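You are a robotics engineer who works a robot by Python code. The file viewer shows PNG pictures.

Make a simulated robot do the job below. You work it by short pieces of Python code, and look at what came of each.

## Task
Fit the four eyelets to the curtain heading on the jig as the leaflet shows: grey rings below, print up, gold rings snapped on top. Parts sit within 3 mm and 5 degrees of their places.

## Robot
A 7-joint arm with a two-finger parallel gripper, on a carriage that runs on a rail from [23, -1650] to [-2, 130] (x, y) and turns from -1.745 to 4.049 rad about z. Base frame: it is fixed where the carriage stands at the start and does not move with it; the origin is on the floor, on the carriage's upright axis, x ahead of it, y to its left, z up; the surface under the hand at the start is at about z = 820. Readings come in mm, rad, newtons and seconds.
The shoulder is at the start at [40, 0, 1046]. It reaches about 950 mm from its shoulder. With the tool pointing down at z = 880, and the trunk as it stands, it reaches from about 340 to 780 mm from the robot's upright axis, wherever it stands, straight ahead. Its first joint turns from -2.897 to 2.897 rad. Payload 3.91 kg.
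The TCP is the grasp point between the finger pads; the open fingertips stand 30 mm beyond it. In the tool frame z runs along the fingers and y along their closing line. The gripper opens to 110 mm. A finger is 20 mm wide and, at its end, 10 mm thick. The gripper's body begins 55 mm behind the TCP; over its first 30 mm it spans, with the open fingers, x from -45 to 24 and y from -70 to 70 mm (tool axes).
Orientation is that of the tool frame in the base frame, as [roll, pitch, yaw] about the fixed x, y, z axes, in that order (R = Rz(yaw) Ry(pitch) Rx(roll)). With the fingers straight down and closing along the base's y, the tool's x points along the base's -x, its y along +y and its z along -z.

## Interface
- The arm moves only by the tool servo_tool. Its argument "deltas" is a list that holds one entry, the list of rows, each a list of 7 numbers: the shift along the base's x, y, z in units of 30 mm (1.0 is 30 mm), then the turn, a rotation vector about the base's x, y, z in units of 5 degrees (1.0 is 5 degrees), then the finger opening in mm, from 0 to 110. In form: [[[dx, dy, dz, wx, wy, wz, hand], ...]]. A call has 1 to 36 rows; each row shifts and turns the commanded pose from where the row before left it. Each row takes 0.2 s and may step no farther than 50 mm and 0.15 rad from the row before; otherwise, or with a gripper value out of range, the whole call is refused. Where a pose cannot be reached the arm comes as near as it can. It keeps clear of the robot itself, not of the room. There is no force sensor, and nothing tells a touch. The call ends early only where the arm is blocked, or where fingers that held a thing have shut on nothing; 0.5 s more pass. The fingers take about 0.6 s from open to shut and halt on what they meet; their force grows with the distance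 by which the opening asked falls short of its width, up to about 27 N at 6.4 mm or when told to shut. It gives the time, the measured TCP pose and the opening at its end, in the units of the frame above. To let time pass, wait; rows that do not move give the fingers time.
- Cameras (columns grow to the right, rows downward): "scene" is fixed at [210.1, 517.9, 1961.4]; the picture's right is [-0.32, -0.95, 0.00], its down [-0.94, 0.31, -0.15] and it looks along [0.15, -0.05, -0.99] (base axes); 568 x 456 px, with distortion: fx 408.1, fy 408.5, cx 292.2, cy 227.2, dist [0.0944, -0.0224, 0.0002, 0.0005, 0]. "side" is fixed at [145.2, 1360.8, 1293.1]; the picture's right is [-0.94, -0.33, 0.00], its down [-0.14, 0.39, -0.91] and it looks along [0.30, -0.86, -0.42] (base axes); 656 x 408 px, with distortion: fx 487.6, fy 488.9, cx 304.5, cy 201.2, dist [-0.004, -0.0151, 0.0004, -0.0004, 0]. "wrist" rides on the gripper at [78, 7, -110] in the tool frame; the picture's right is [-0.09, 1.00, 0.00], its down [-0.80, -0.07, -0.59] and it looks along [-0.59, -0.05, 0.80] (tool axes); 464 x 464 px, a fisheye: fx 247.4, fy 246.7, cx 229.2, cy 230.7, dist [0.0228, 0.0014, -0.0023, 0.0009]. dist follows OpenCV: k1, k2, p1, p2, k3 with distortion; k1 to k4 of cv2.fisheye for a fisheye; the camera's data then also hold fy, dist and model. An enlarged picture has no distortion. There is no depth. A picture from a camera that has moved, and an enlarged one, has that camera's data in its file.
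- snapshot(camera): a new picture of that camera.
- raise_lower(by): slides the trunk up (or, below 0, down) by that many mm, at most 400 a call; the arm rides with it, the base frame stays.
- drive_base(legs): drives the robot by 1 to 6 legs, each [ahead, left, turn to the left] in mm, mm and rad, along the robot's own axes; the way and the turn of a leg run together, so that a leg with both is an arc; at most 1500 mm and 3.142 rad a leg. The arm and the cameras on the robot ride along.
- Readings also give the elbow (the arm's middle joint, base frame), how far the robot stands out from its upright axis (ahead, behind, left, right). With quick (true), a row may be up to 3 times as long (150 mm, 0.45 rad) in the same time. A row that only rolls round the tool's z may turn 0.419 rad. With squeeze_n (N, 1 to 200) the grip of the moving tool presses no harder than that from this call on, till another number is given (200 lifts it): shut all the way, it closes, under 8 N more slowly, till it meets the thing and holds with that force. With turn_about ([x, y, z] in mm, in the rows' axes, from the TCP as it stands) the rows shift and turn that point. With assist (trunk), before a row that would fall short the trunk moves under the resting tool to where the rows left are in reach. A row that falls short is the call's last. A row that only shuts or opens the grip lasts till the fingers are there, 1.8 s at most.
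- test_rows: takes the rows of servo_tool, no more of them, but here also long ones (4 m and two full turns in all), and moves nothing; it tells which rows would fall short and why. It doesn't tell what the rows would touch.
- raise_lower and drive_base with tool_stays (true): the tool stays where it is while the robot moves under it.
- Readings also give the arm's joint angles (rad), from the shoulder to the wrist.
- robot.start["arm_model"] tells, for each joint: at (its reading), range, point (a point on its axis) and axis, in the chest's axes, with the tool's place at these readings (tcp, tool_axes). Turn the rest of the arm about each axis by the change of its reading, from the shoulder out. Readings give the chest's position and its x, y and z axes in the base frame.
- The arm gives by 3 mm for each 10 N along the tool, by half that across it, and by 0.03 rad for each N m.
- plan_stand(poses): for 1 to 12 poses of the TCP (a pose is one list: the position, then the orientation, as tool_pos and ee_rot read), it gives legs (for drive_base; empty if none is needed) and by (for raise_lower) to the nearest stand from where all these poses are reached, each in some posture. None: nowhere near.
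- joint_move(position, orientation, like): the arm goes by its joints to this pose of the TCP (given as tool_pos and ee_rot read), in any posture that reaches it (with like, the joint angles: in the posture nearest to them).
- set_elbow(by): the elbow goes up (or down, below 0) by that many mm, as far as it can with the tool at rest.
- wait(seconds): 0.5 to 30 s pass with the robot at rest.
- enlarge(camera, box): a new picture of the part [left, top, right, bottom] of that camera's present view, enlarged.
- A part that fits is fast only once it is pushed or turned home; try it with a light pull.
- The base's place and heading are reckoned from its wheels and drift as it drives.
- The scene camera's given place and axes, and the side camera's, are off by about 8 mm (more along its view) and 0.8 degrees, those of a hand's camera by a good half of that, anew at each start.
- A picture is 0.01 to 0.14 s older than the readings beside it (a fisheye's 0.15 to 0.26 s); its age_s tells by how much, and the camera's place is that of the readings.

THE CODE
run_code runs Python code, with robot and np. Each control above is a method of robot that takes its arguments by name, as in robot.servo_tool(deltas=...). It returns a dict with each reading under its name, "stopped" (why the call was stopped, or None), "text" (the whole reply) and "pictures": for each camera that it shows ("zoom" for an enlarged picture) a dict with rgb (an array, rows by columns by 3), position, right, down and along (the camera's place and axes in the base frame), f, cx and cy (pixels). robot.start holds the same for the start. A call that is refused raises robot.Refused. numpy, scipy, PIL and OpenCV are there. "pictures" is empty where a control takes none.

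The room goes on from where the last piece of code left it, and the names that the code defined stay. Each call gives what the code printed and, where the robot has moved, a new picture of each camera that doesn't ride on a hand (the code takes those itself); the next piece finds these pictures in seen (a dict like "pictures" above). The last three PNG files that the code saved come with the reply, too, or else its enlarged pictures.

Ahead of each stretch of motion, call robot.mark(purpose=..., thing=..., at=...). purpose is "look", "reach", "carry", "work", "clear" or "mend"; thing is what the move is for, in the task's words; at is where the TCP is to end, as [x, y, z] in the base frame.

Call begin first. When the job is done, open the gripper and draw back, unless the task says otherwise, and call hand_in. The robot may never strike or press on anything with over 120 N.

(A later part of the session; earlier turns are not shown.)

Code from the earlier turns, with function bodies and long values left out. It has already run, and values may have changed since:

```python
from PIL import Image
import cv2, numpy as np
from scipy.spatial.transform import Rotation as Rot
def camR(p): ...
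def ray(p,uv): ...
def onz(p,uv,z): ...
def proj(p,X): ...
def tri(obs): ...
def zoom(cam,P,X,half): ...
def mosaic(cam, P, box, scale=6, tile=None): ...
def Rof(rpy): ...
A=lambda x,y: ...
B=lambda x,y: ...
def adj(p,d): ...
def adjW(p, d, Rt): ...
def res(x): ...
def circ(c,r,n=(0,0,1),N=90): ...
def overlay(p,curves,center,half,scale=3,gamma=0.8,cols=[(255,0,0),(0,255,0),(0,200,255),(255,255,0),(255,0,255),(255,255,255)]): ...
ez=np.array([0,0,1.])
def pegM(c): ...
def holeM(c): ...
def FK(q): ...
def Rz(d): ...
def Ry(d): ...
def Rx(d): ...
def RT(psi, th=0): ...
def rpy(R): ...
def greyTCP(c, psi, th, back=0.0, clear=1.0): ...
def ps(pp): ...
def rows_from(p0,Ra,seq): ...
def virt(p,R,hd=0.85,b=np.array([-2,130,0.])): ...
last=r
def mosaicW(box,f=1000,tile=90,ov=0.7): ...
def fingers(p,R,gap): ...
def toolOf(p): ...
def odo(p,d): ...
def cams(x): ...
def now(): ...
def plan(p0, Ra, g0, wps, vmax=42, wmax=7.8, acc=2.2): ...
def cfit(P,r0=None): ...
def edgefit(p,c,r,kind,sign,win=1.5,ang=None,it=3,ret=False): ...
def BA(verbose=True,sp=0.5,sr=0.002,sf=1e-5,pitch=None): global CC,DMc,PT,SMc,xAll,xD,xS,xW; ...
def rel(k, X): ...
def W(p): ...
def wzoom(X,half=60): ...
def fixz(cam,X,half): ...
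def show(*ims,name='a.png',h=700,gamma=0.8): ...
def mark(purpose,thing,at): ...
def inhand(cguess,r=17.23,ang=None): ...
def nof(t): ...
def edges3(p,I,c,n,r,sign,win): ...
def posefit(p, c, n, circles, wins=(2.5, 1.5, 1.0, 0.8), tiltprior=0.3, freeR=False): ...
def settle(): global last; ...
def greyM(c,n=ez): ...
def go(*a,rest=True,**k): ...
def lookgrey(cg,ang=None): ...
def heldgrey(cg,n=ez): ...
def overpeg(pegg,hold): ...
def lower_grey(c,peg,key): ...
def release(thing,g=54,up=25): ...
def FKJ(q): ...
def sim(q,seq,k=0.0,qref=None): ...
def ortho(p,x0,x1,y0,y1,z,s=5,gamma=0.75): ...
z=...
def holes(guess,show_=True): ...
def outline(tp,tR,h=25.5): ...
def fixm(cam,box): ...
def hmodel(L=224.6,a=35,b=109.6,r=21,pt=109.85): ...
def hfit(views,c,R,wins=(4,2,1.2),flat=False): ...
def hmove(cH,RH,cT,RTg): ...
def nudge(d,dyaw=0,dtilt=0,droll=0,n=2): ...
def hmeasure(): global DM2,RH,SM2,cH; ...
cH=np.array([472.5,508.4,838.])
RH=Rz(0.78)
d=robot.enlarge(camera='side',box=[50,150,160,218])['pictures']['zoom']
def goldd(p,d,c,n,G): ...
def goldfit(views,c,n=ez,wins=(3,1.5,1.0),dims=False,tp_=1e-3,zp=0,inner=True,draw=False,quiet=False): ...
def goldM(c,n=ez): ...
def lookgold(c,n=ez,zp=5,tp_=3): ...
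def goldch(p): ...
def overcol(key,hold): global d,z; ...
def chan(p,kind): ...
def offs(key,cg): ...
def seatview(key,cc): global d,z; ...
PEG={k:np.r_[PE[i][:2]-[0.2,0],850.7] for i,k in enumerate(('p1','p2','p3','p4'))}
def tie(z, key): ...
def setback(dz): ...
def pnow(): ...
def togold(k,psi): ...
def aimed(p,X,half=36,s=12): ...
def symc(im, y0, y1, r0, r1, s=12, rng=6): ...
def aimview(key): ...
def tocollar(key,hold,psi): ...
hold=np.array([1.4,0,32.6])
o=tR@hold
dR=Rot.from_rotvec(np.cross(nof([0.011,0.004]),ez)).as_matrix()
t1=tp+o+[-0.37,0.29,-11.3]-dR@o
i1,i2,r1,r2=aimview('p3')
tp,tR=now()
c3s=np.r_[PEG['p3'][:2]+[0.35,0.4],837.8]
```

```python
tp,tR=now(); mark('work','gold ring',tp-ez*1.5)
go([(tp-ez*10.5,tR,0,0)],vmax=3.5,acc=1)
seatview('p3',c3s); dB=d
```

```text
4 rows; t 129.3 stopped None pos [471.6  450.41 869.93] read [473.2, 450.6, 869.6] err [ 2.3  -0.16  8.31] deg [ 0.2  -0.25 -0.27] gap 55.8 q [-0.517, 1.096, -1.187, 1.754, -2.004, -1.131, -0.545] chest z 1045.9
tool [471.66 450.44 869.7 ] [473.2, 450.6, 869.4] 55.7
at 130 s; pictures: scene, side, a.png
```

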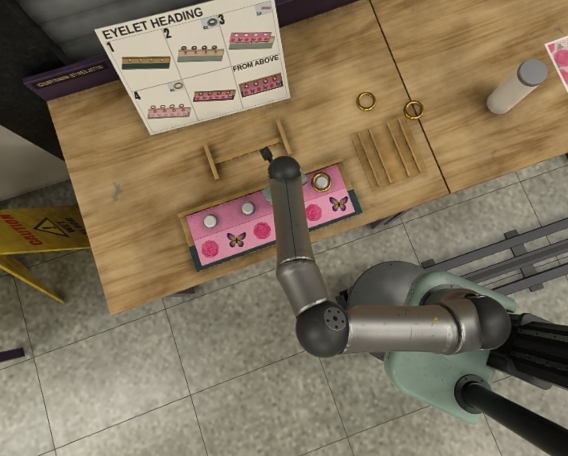

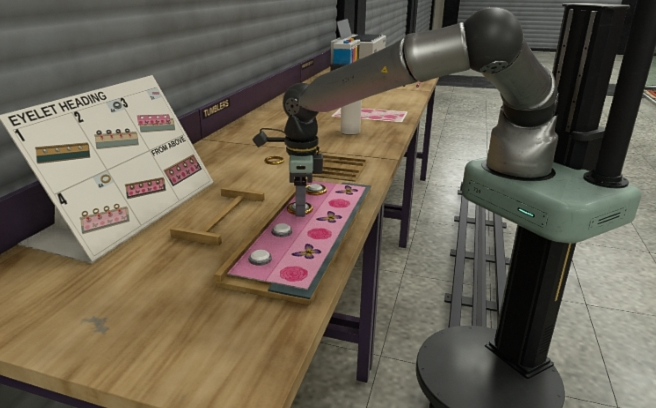

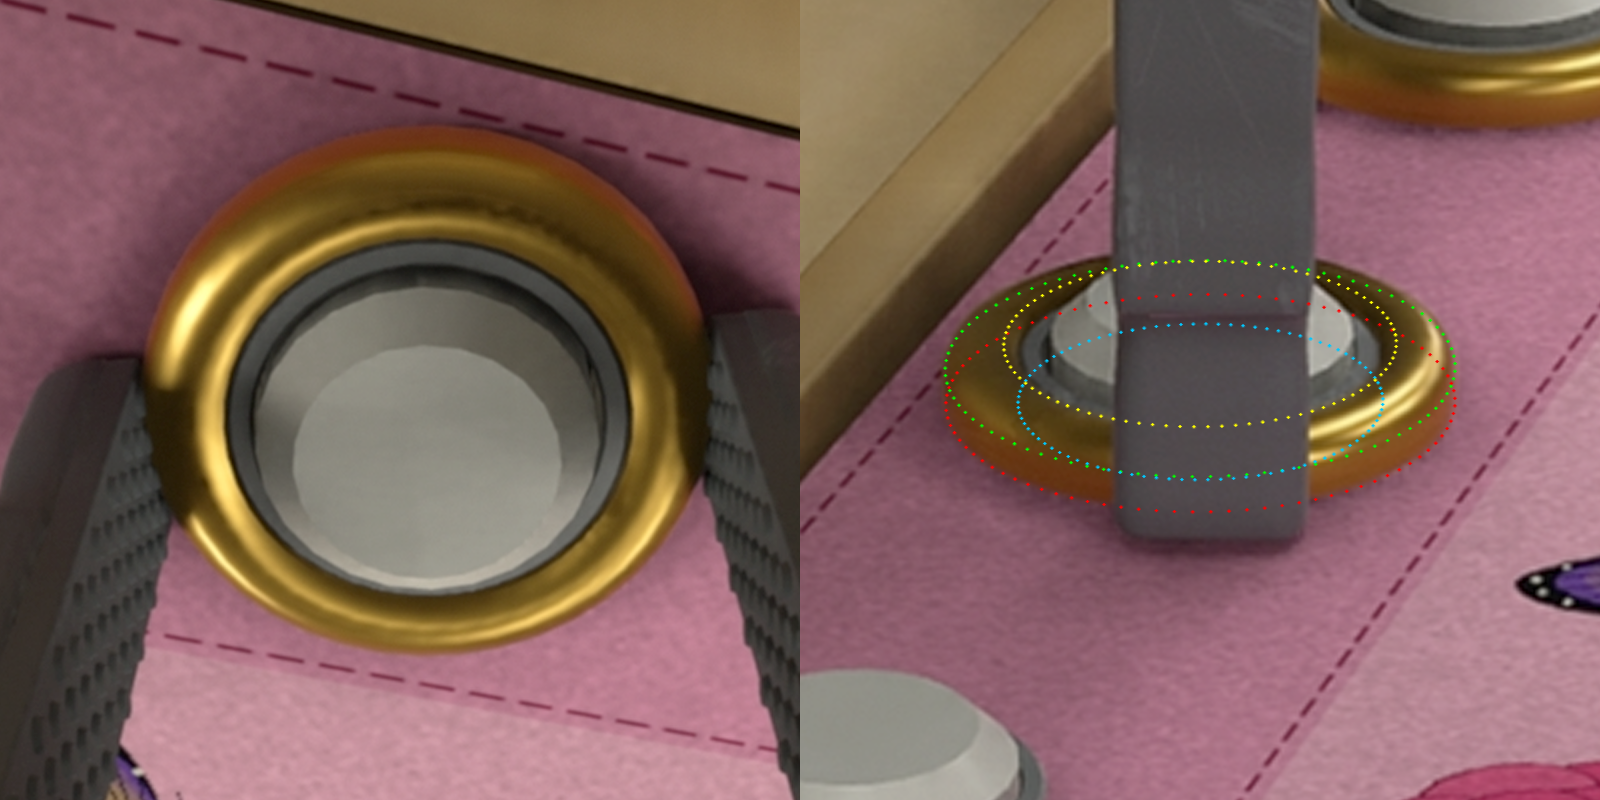

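```python
def pull(key,cs,dz):
    tp,tR=now(); mark('work','gold ring',tp+ez*2); d0,z0=d,z
    go([(tp+ez*dz,tR,0,0)],vmax=4,acc=1)
    seatview(key,cs)
    he=np.array([[35,y,0] for y in np.linspace(-224,224,100)]+[[-37,y,0] for y in np.linspace(-224,224,100)])@RH.T+cH
    show(*[overlay(q,goldM(cs)[:1]+[he],cs,150,2.5) for q in (d0,d)],h=750)
pull('p3',c3s,11)
```

```text
4 rows; t 131.0 stopped None pos [471.82 449.92 871.96] read [471.8, 450.5, 873.5] err [ 0.16 -0.51 -8.74] deg [-0.13  0.01  0.28] gap 55.7 q [-0.524, 1.087, -1.192, 1.761, -2.012, -1.131, -0.546] chest z 1044.8
tool [471.86 449.92 872.04] [471.8, 450.5, 873.6] 55.7
at 132 s; pictures: scene, side, a.png
```

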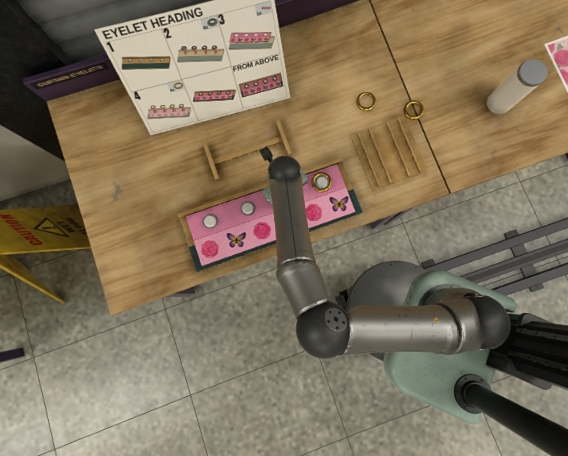

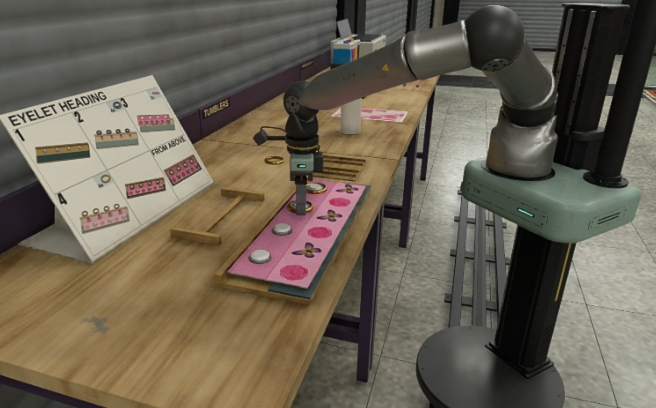

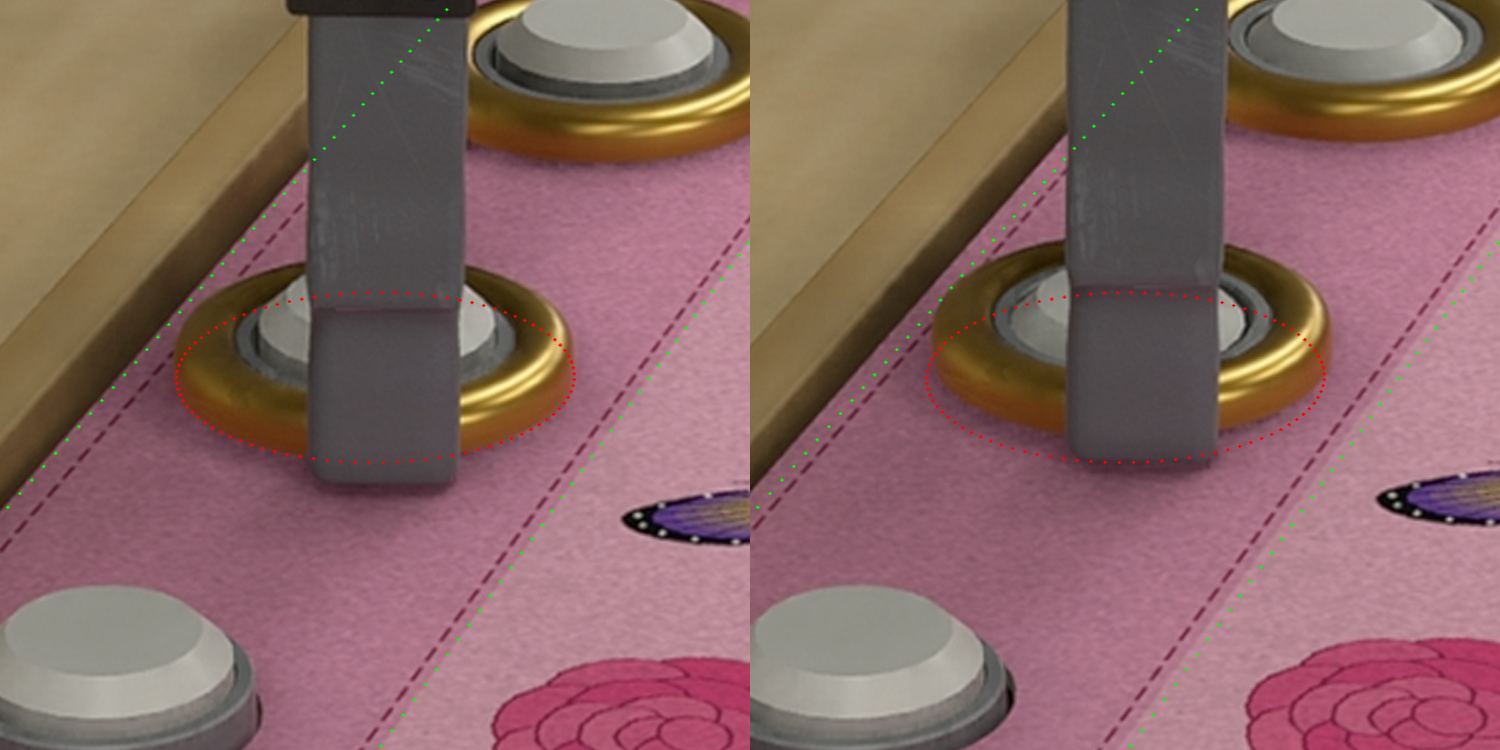

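```python
setback(3.8)
c1,n1=togold('o1',5)
hmeasure()
lookgold(c1,ez,zp=5,tp_=30)
```

```text
2 rows; t 132.3 stopped None pos [471.3  450.46 867.92] read [471.6, 450.1, 868.6] err [-0.56  0.54 -0.32] deg [ 0.03  0.07 -0.06] gap 55.7 q [-0.518, 1.091, -1.185, 1.759, -2.009, -1.127, -0.55] chest z 1044.9
4 rows; t 134.0 stopped None pos [469.68 450.61 893.12] read [471.7, 450.9, 895.0] err [-1.62  0.15  0.2 ] deg [0.02 0.09 0.15] gap 67.8 q [-0.536, 1.072, -1.232, 1.752, -2.033, -1.175, -0.538] chest z 1045.7
13 rows; t 136.8 stopped None pos [665.58 131.12 872.69] read [666.3, 131.3, 871.3] err [ 0.17 -2.26 -0.61] deg [-0.23  0.21 -0.21] gap 70.6 q [0.323, 1.236, -1.152, 1.26, -2.039, -1.304, -0.695] chest z 1045.8
gold bottom [667.09 132.84 820.35] n [-0.048, -0.001, 0.999] dims [-0. -0. -0.  0.] N [[119, 118]] med 0.198
gold bottom [666.38 132.8  819.02] n [-0.039, -0.012, 0.999] dims [ 0. -0.  0.  0.] N [[120, 118]] med 0.163
tool [665.19 131.42 872.81] [666.0, 131.6, 871.5] hold [ 2.17 -1.46 52.45]
heading [472.09 508.44 837.79] rpy [ 0.   -0.03  0.59] dims [ 0.02  0.36  0.16 -0.02 -0.23] n [302, 244] med 0.052
[[364.49 283.32 835.21]
 [359.91 731.3  835.24]]
gold bottom [667.08 132.87 820.3 ] n [-0.044, -0.003, 0.999] dims [-0. -0. -0.  0.] N [[120, 118]] med 0.213
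gold bottom [666.37 132.8  819.04] n [-0.038, -0.016, 0.999] dims [ 0. -0. -0.  0.] N [[120, 117]] med 0.158
tool [665.19 131.42 872.81] [666.0, 131.6, 871.5] hold [ 2.16 -1.48 52.49]
at 137 s; pictures: scene, side, a.png
```

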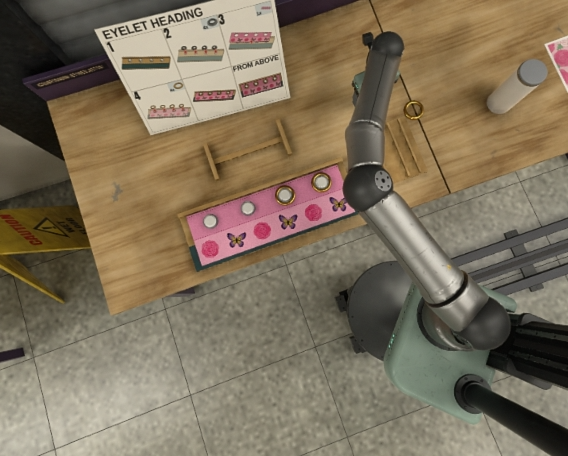

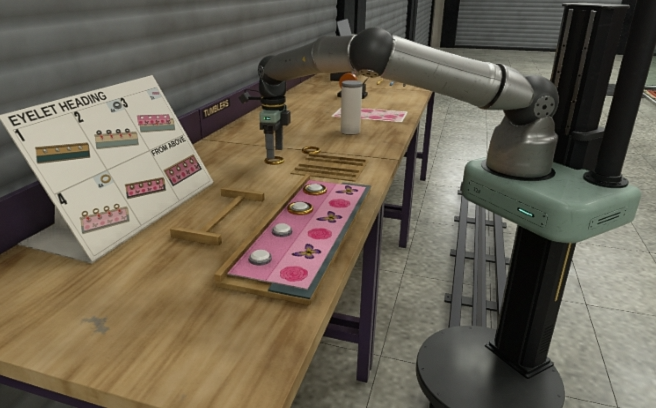

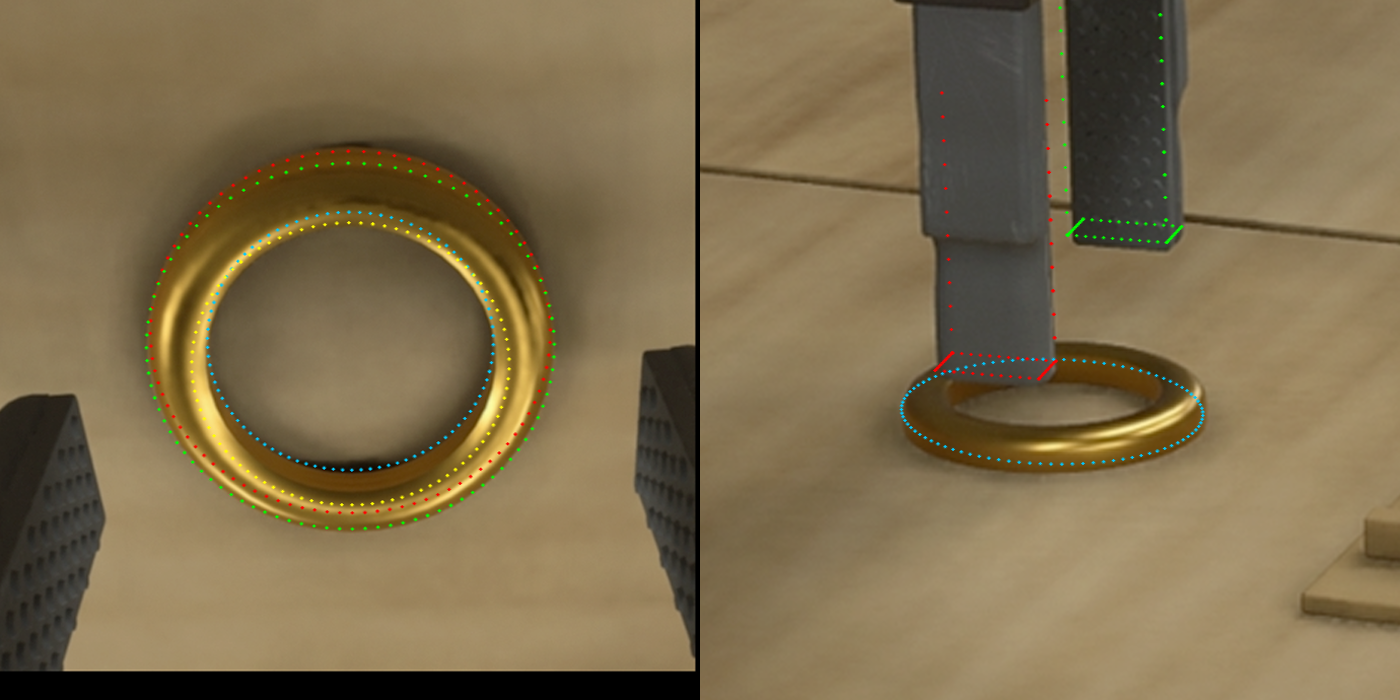

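```python
tp,tR=now(); pg=tp+[1.7,1.4,-19.6]
go([(pg+ez*10,tR,70,4),(pg,tR,70,0)],tail=[0],vmax=9)
tp,tR=now(); print(last['finger_gap'])
c1,n1=lookgold(tp+tR@[0,0,32.8],ez,zp=1,tp_=10)
```

```text
6 rows; t 139.4 stopped None pos [665.81 134.98 853.2 ] read [667.9, 134.8, 852.6] err [-1.08  2.16 -0.01] deg [ 0.05 -0.01 -0.04] gap 55.3 q [0.321, 1.272, -1.152, 1.255, -2.005, -1.29, -0.698] chest z 1046.0
55.3
gold bottom [665.45 134.94 819.89] n [-0.055, -0.006, 0.998] dims [-0. -0.  0.  0.] N [[114, 119]] med 0.186
gold bottom [664.44 135.13 818.28] n [-0.039, 0.014, 0.999] dims [ 0. -0.  0.  0.] N [[107, 119]] med 0.141
tool [665.82 134.99 853.28] [667.9, 134.8, 852.6] hold [-0.29 -0.07 33.39]
at 140 s; pictures: scene, side, a.png
```

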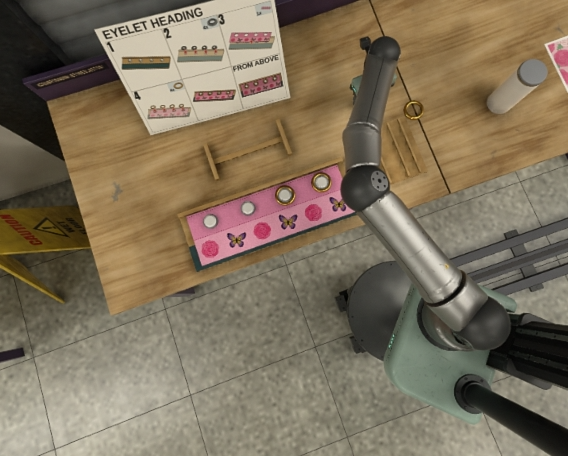

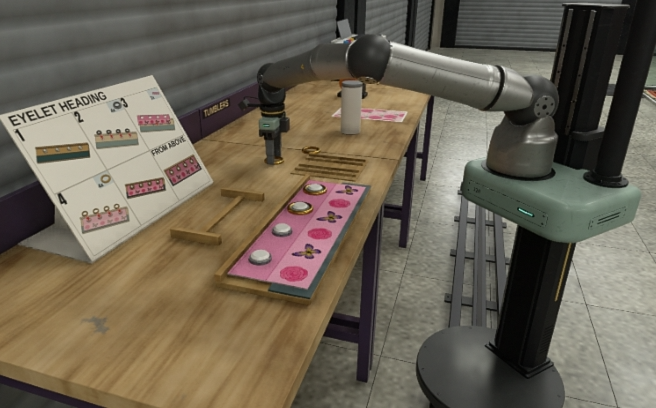

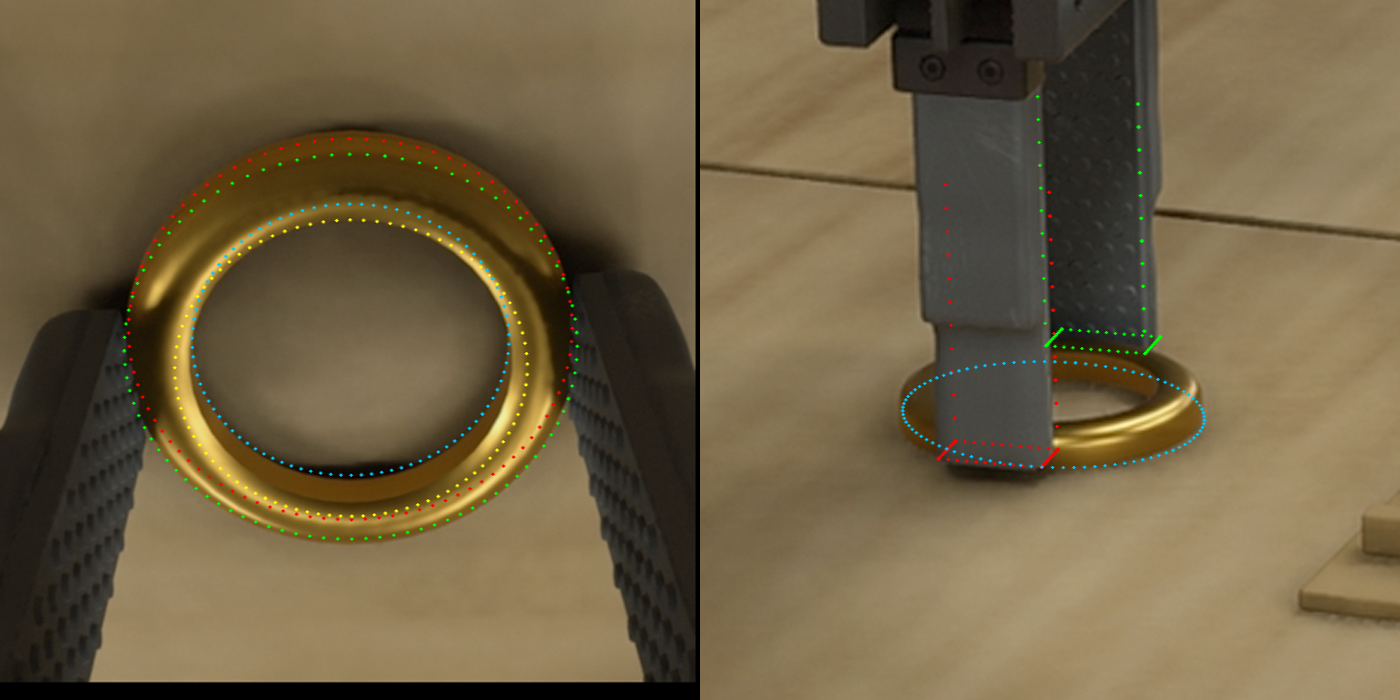

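```python
hold=np.array([-0.3,0,33.2])
i1,i2,r1,r2=tocollar('p2',hold,21)
print('side ring',symc(i2,-20,-12,26,31),'collar',symc(i2,-2,4,15,21))
```

```text
17 rows; t 143.6 stopped None pos [472.91 562.97 890.97] read [472.7, 561.9, 890.8] err [1.3  1.41 0.27] deg [-0.02  0.14 -0.04] gap 55.3 q [-0.541, 1.162, -1.19, 1.443, -2.049, -1.283, -0.279] chest z 1045.6
tool [472.89 562.94 890.97] [472.7, 561.9, 890.8] 55.3
right axes [-0.29  0.96  0.  ] [-0.93 -0.38  0.  ] centre px 432 / 1297, 12 px per mm
side ring -1.0833333333333333 collar 0.8333333333333334
at 144 s; pictures: scene, side, a.png
```

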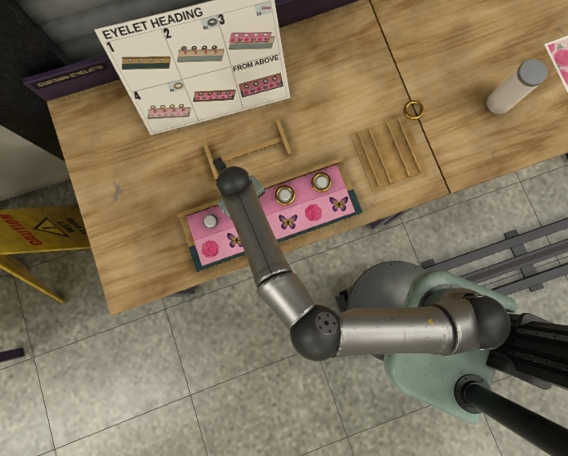

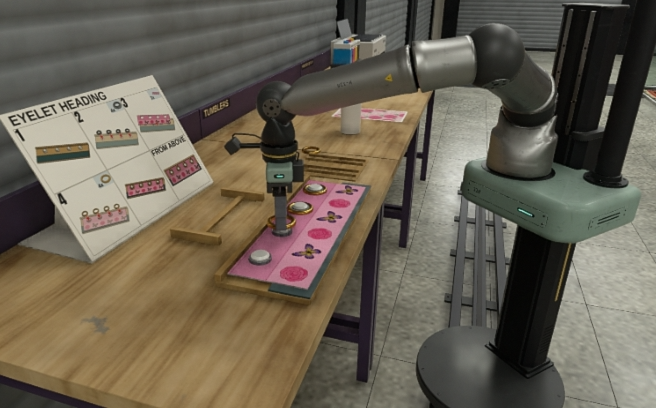

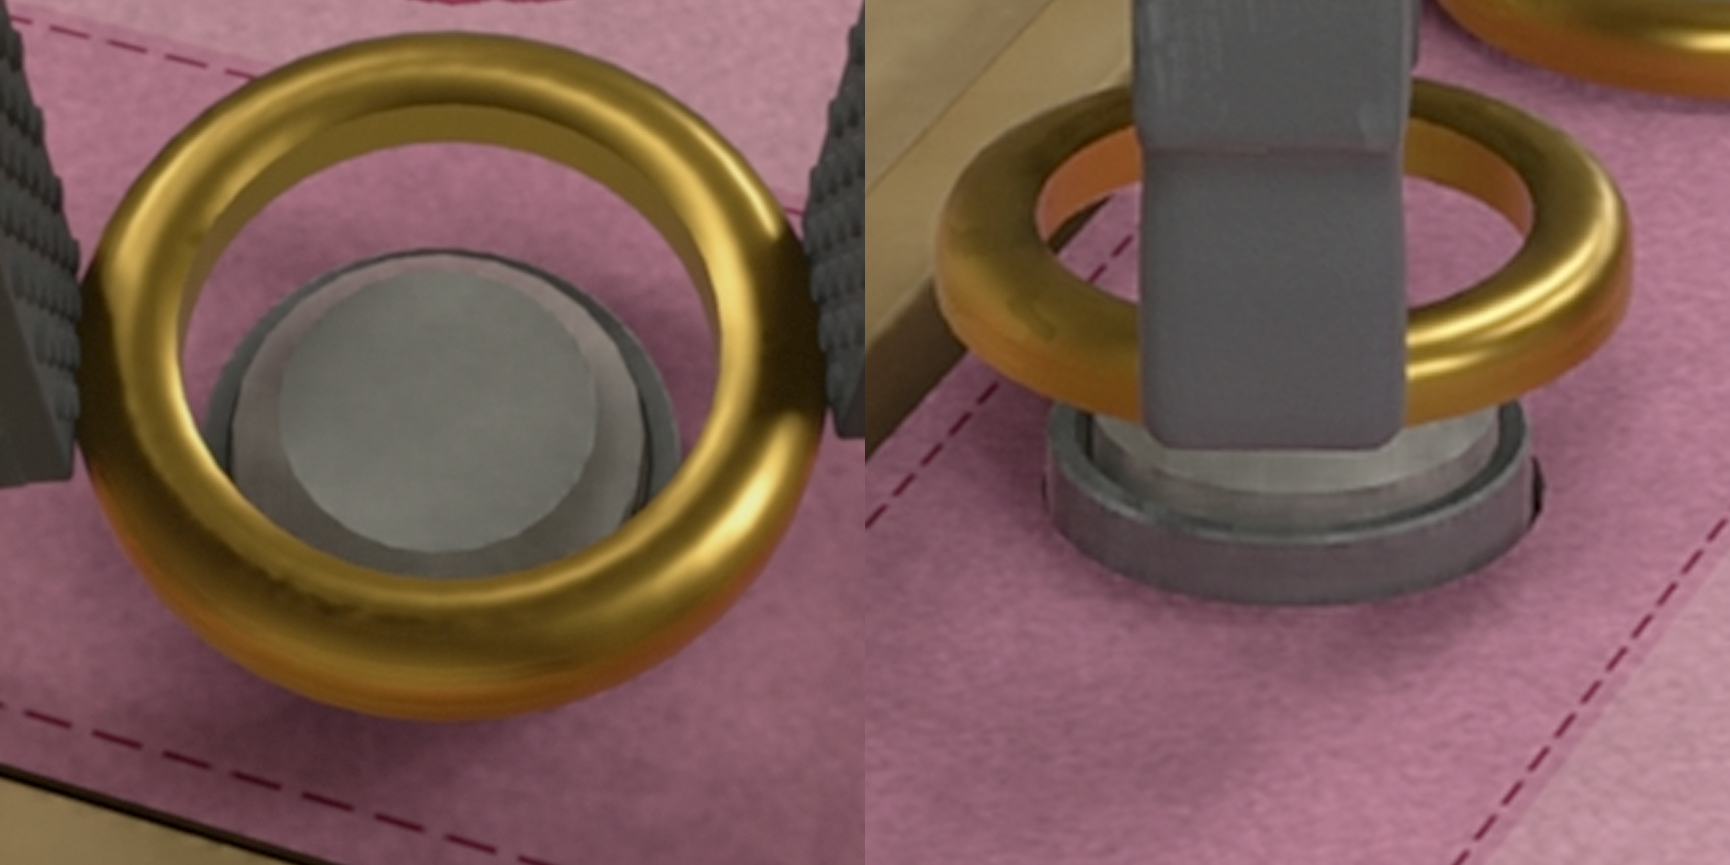

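```python
tp,tR=now()
go([(tp+[-0.25,-0.55,-12],tR,0,0)],vmax=6,acc=1.5)
overcol('p2',hold); i1,i2,r1,r2=aimview('p2'); print('side ring',symc(i2,-9,-1,26,31))
```

```text
4 rows; t 145.1 stopped None pos [472.46 561.15 880.79] read [472.7, 559.9, 879.6] err [-0.18 -1.24  1.82] deg [-0.02  0.01 -0.04] gap 55.3 q [-0.539, 1.173, -1.176, 1.452, -2.037, -1.265, -0.29] chest z 1045.6
tool [472.62 560.98 881.04] [472.9, 559.7, 879.8] 55.3
right axes [-0.27  0.96  0.  ] [-0.93 -0.38  0.  ] centre px 432 / 1297, 12 px per mm
side ring -0.3333333333333333
at 146 s; pictures: scene, side, a.png
```

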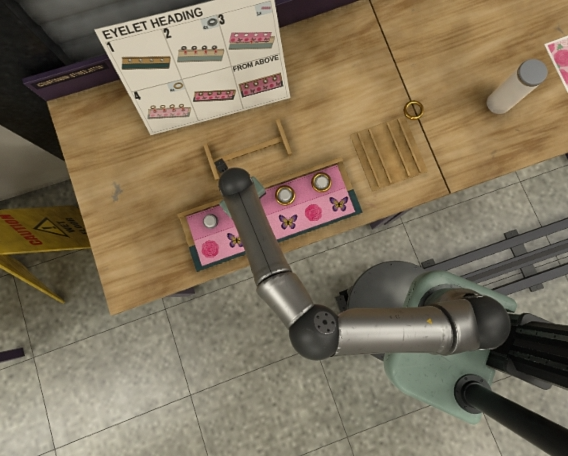

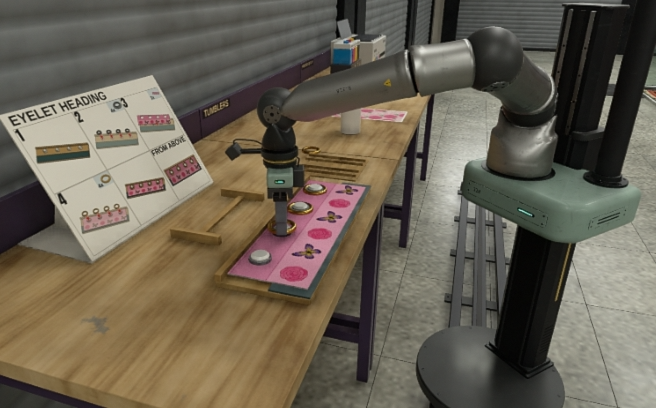

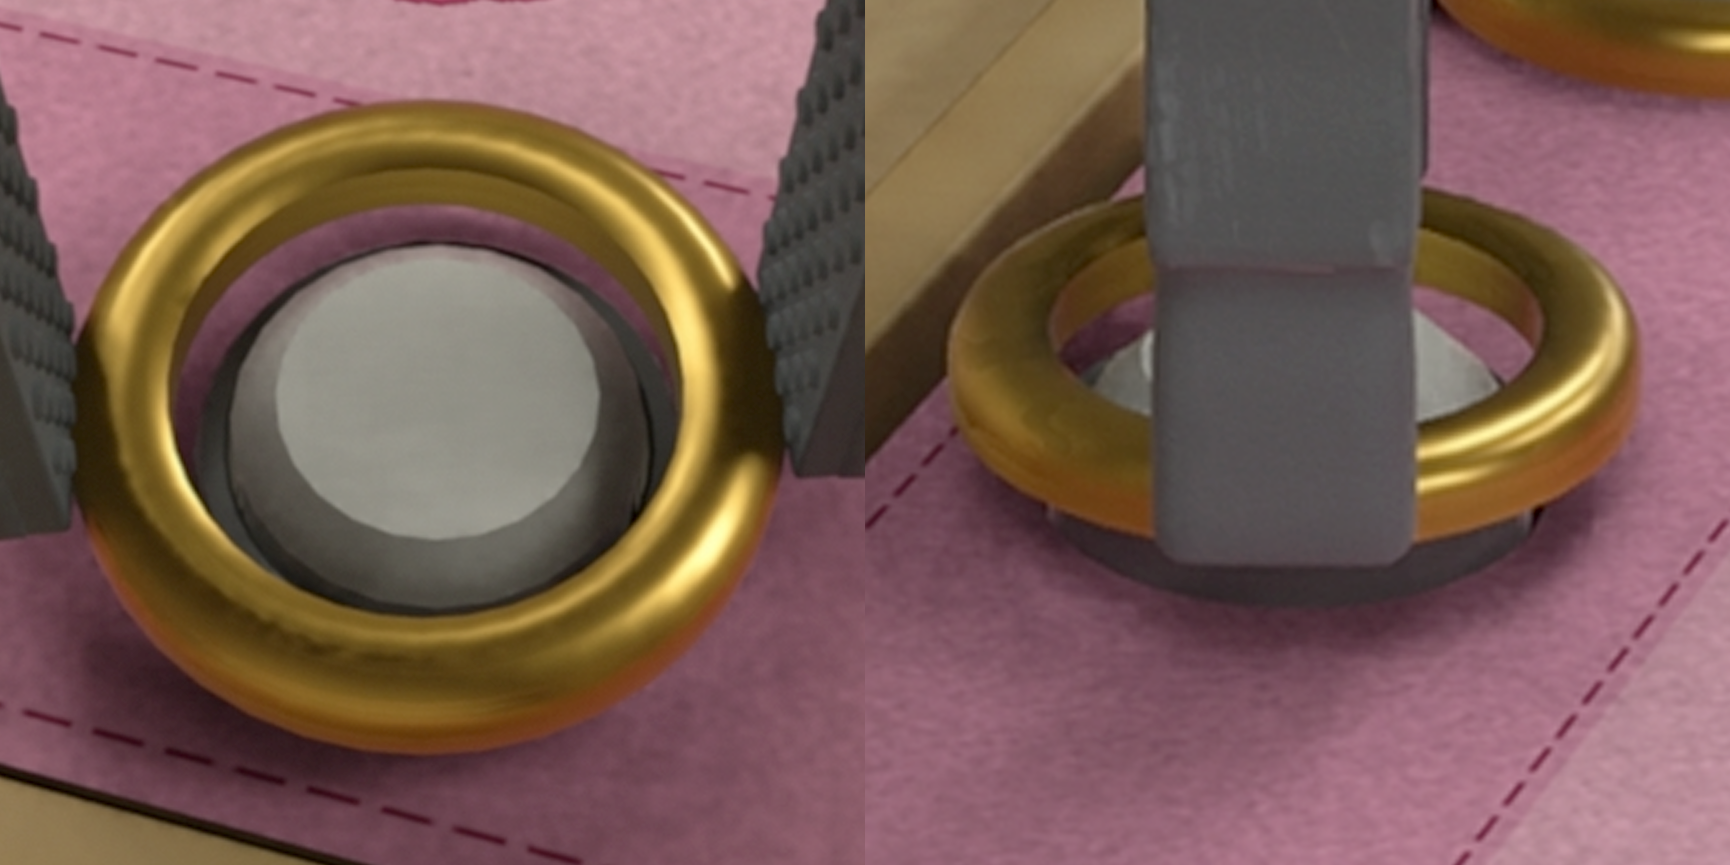

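```python
tp,tR=now()
go([(tp+[-0.05,1.45,-3.2],tR,0,0)],vmax=3.5,acc=1)
overcol('p2',hold); i1,i2,r1,r2=aimview('p2'); print('side ring',symc(i2,-7,1,26,31))
```

```text
3 rows; t 146.4 stopped None pos [472.34 561.96 876.77] read [472.1, 561.5, 877.4] err [-0.24 -0.47 -1.07] deg [0.05 0.12 0.09] gap 55.3 q [-0.539, 1.178, -1.173, 1.45, -2.033, -1.26, -0.288] chest z 1045.7
tool [472.37 560.25 875.55] [472.7, 561.5, 876.1] 55.3
right axes [-0.26  0.96  0.  ] [-0.93 -0.38  0.  ] centre px 432 / 1297, 12 px per mm
side ring -0.9166666666666666
at 147 s; pictures: scene, side, a.png
```

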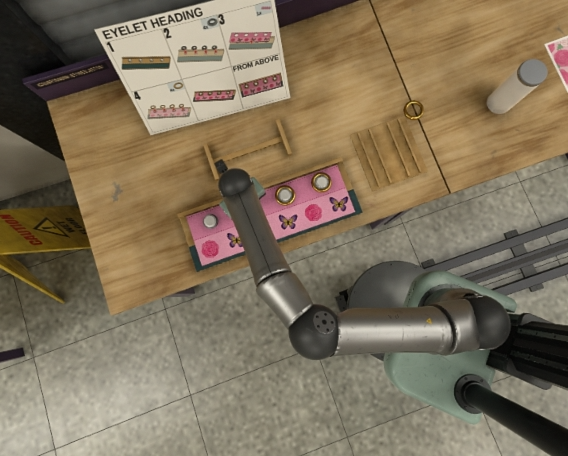

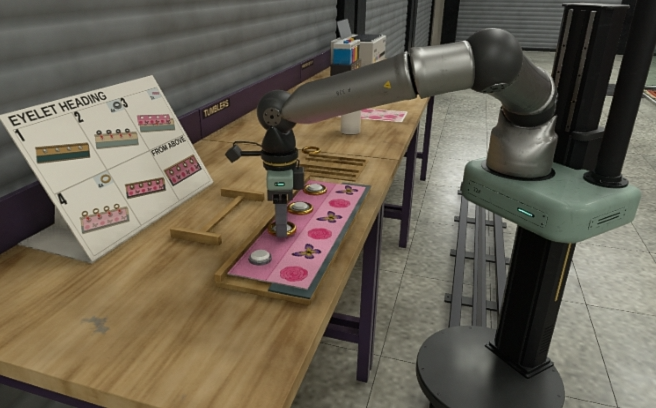

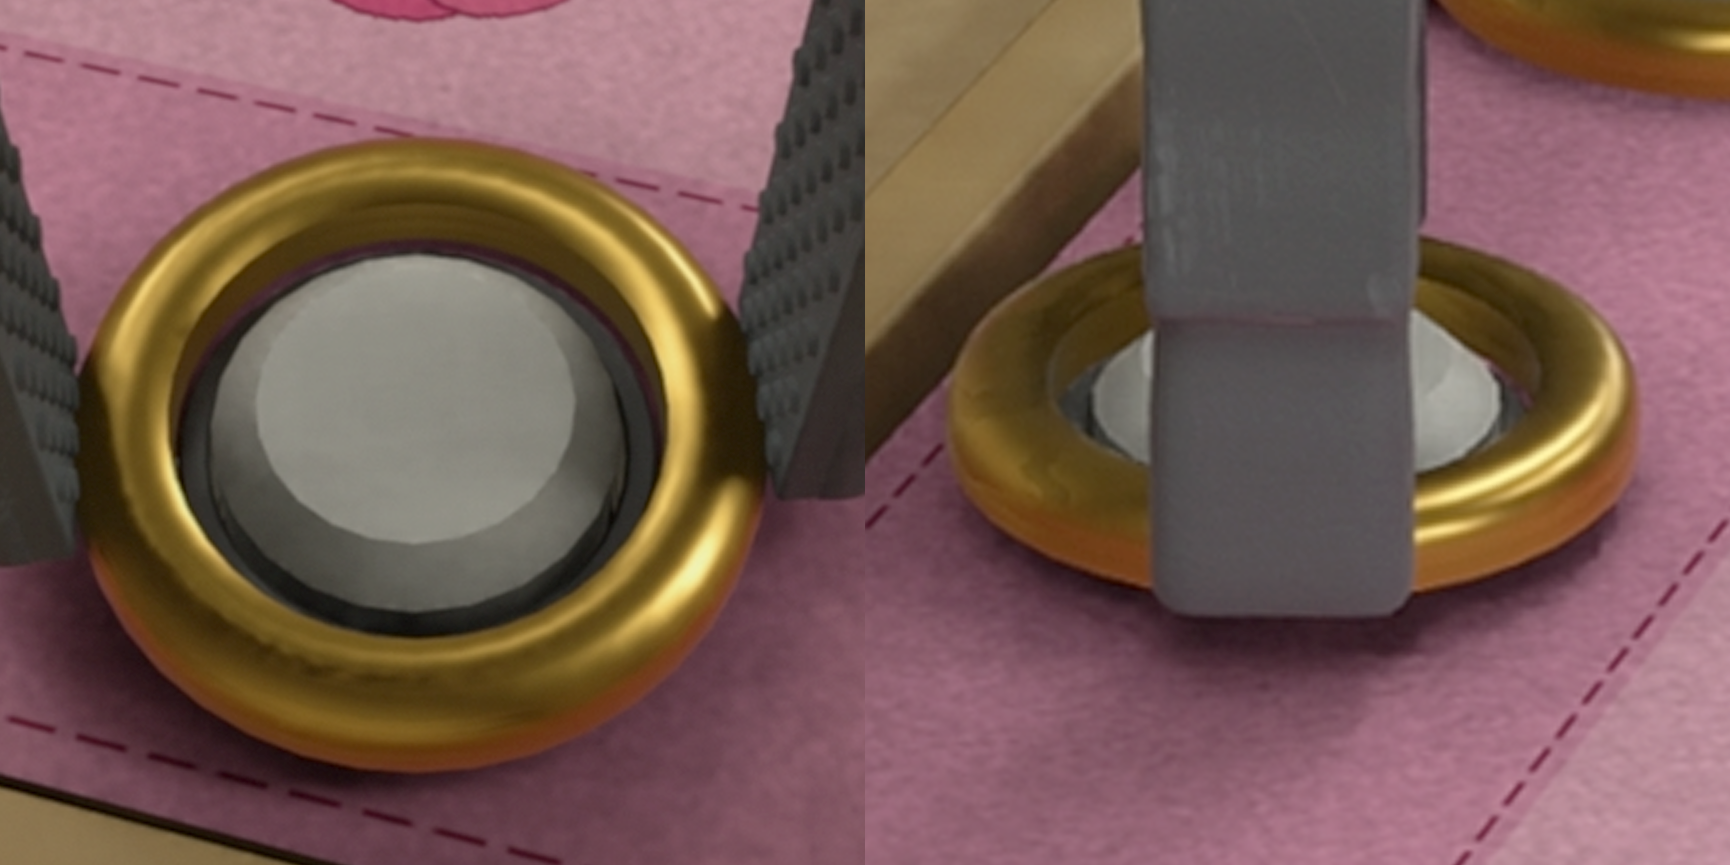

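```python
tp,tR=now()
go([(tp+[0.05,0.1,-4.0],tR,0,0)],vmax=3.5,acc=1)
c2s=np.r_[PEG['p2'][:2]+[0.45,0.45],837.8]
seatview('p2',c2s)
```

```text
3 rows; t 147.8 stopped None pos [471.89 561.29 872.33] read [471.4, 561.9, 871.7] err [-0.53  0.94  0.78] deg [-0.04 -0.1   0.07] gap 55.3 q [-0.539, 1.183, -1.168, 1.454, -2.03, -1.253, -0.29] chest z 1045.6
tool [471.84 561.29 872.27] [471.3, 562.0, 871.7] 55.3
at 148 s; pictures: scene, side, a.png
```

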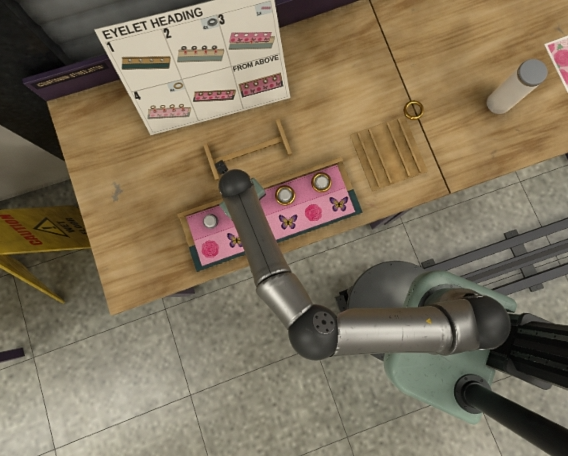

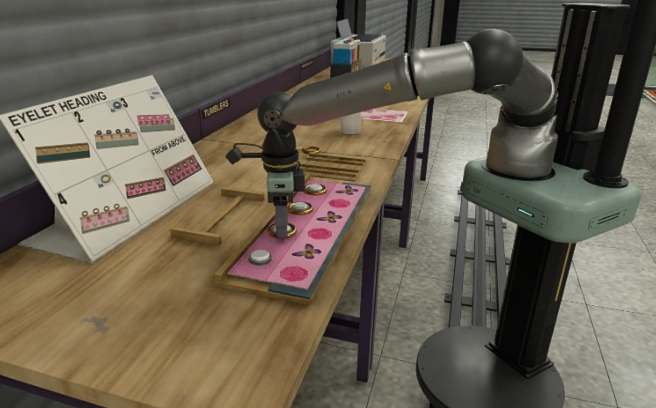

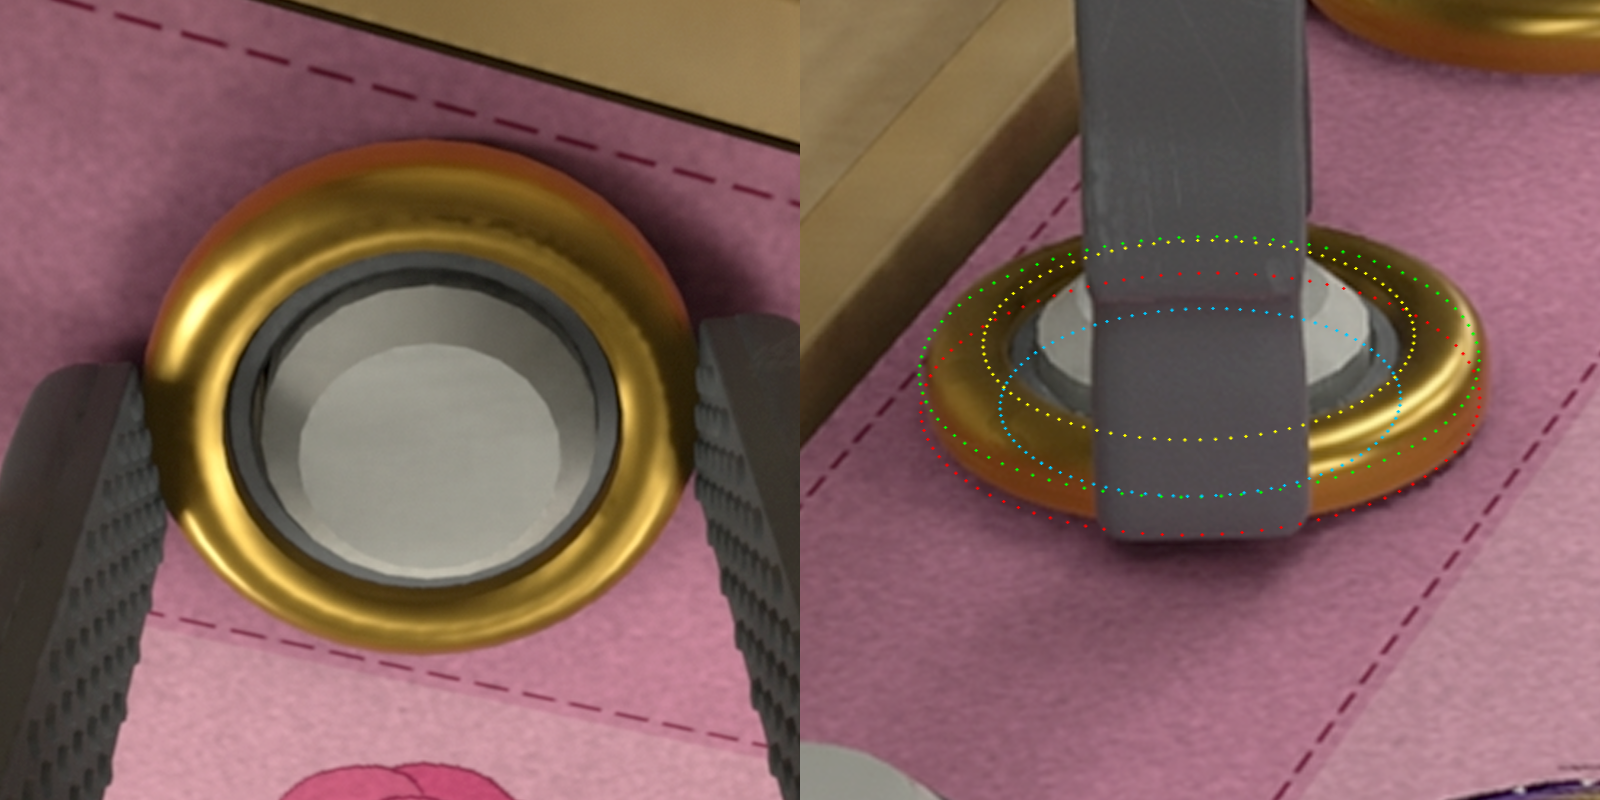

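```python
tp,tR=now(); mark('work','gold ring',tp-ez*1.5)
go([(tp-ez*10.5,tR,0,0)],vmax=3.5,acc=1)
seatview('p2',c2s)
pull('p2',c2s,10.8)
```

```text
4 rows; t 149.4 stopped None pos [472.12 561.91 871.  ] read [471.9, 562.4, 870.6] err [0.29 0.62 9.23] deg [ 0.19 -0.   -0.05] gap 55.4 q [-0.534, 1.187, -1.164, 1.449, -2.028, -1.251, -0.29] chest z 1046.7
tool [472.23 561.79 870.51] [472.0, 562.4, 870.1] 55.3
4 rows; t 150.8 stopped None pos [470.8  562.57 872.  ] read [472.3, 562.6, 871.9] err [-1.43  0.78 -9.32] deg [-0.19  0.01 -0.03] gap 55.3 q [-0.539, 1.18, -1.166, 1.457, -2.03, -1.246, -0.291] chest z 1045.8
tool [470.84 562.6  872.07] [472.3, 562.6, 872.0] 55.3
at 151 s; pictures: scene, side, a.png
```

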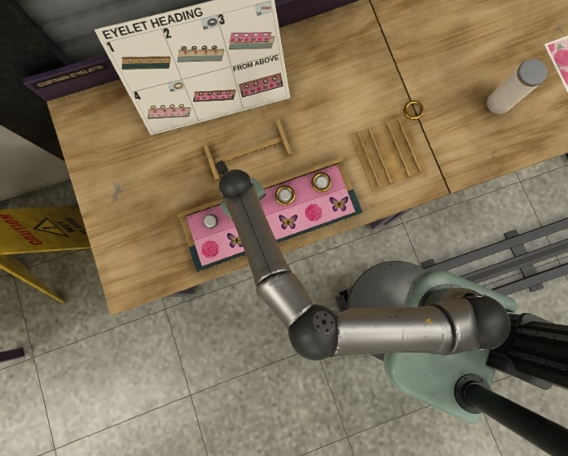

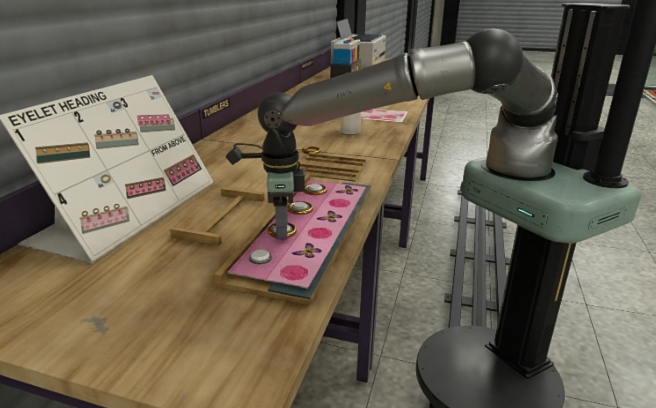

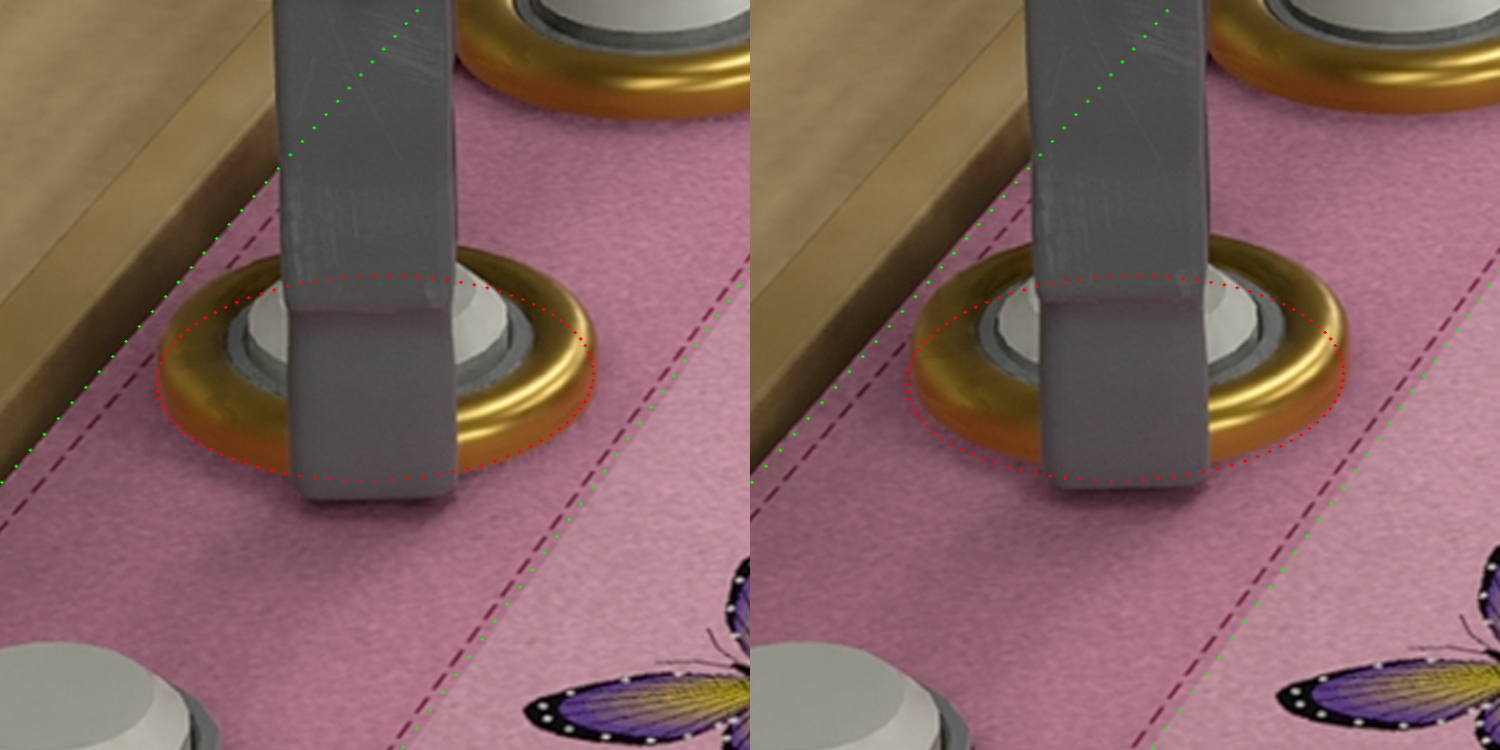

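```python
setback(2.2)
c1,n1=togold('o2',-25)
```

```text
2 rows; t 152.2 stopped None pos [472.06 562.34 870.65] read [472.0, 561.9, 870.7] err [ 1.22 -0.26  0.79] deg [-0.17  0.17  0.09] gap 55.3 q [-0.536, 1.185, -1.162, 1.45, -2.032, -1.25, -0.29] chest z 1046.0
4 rows; t 153.4 stopped None pos [470.09 562.67 895.45] read [471.0, 563.1, 896.9] err [-1.86  0.38 -0.13] deg [-0.05 -0.19 -0.05] gap 68.2 q [-0.548, 1.148, -1.187, 1.449, -2.059, -1.278, -0.278] chest z 1046.0
18 rows; t 157.5 stopped None pos [595.96  13.16 873.88] read [596.9, 13.7, 873.7] err [ 1.89 -0.18  0.58] deg [ 0.26  0.09 -0.01] gap 68.2 q [0.405, 1.206, -1.225, 1.508, -1.976, -1.278, -0.517] chest z 1048.1
gold bottom [596.36  12.17 820.36] n [-0.032, 0.015, 0.999] dims [-0. -0. -0.  0.] N [[117, 109]] med 0.187
gold bottom [594.93  12.7  818.32] n [-0.055, 0.016, 0.998] dims [ 0. -0.  0.  0.] N [[107, 110]] med 0.166
tool [596.08  13.04 873.96] [596.9, 13.6, 873.7] hold [ 0.79  0.85 53.6 ]
at 158 s; pictures: scene, side, a.png
```

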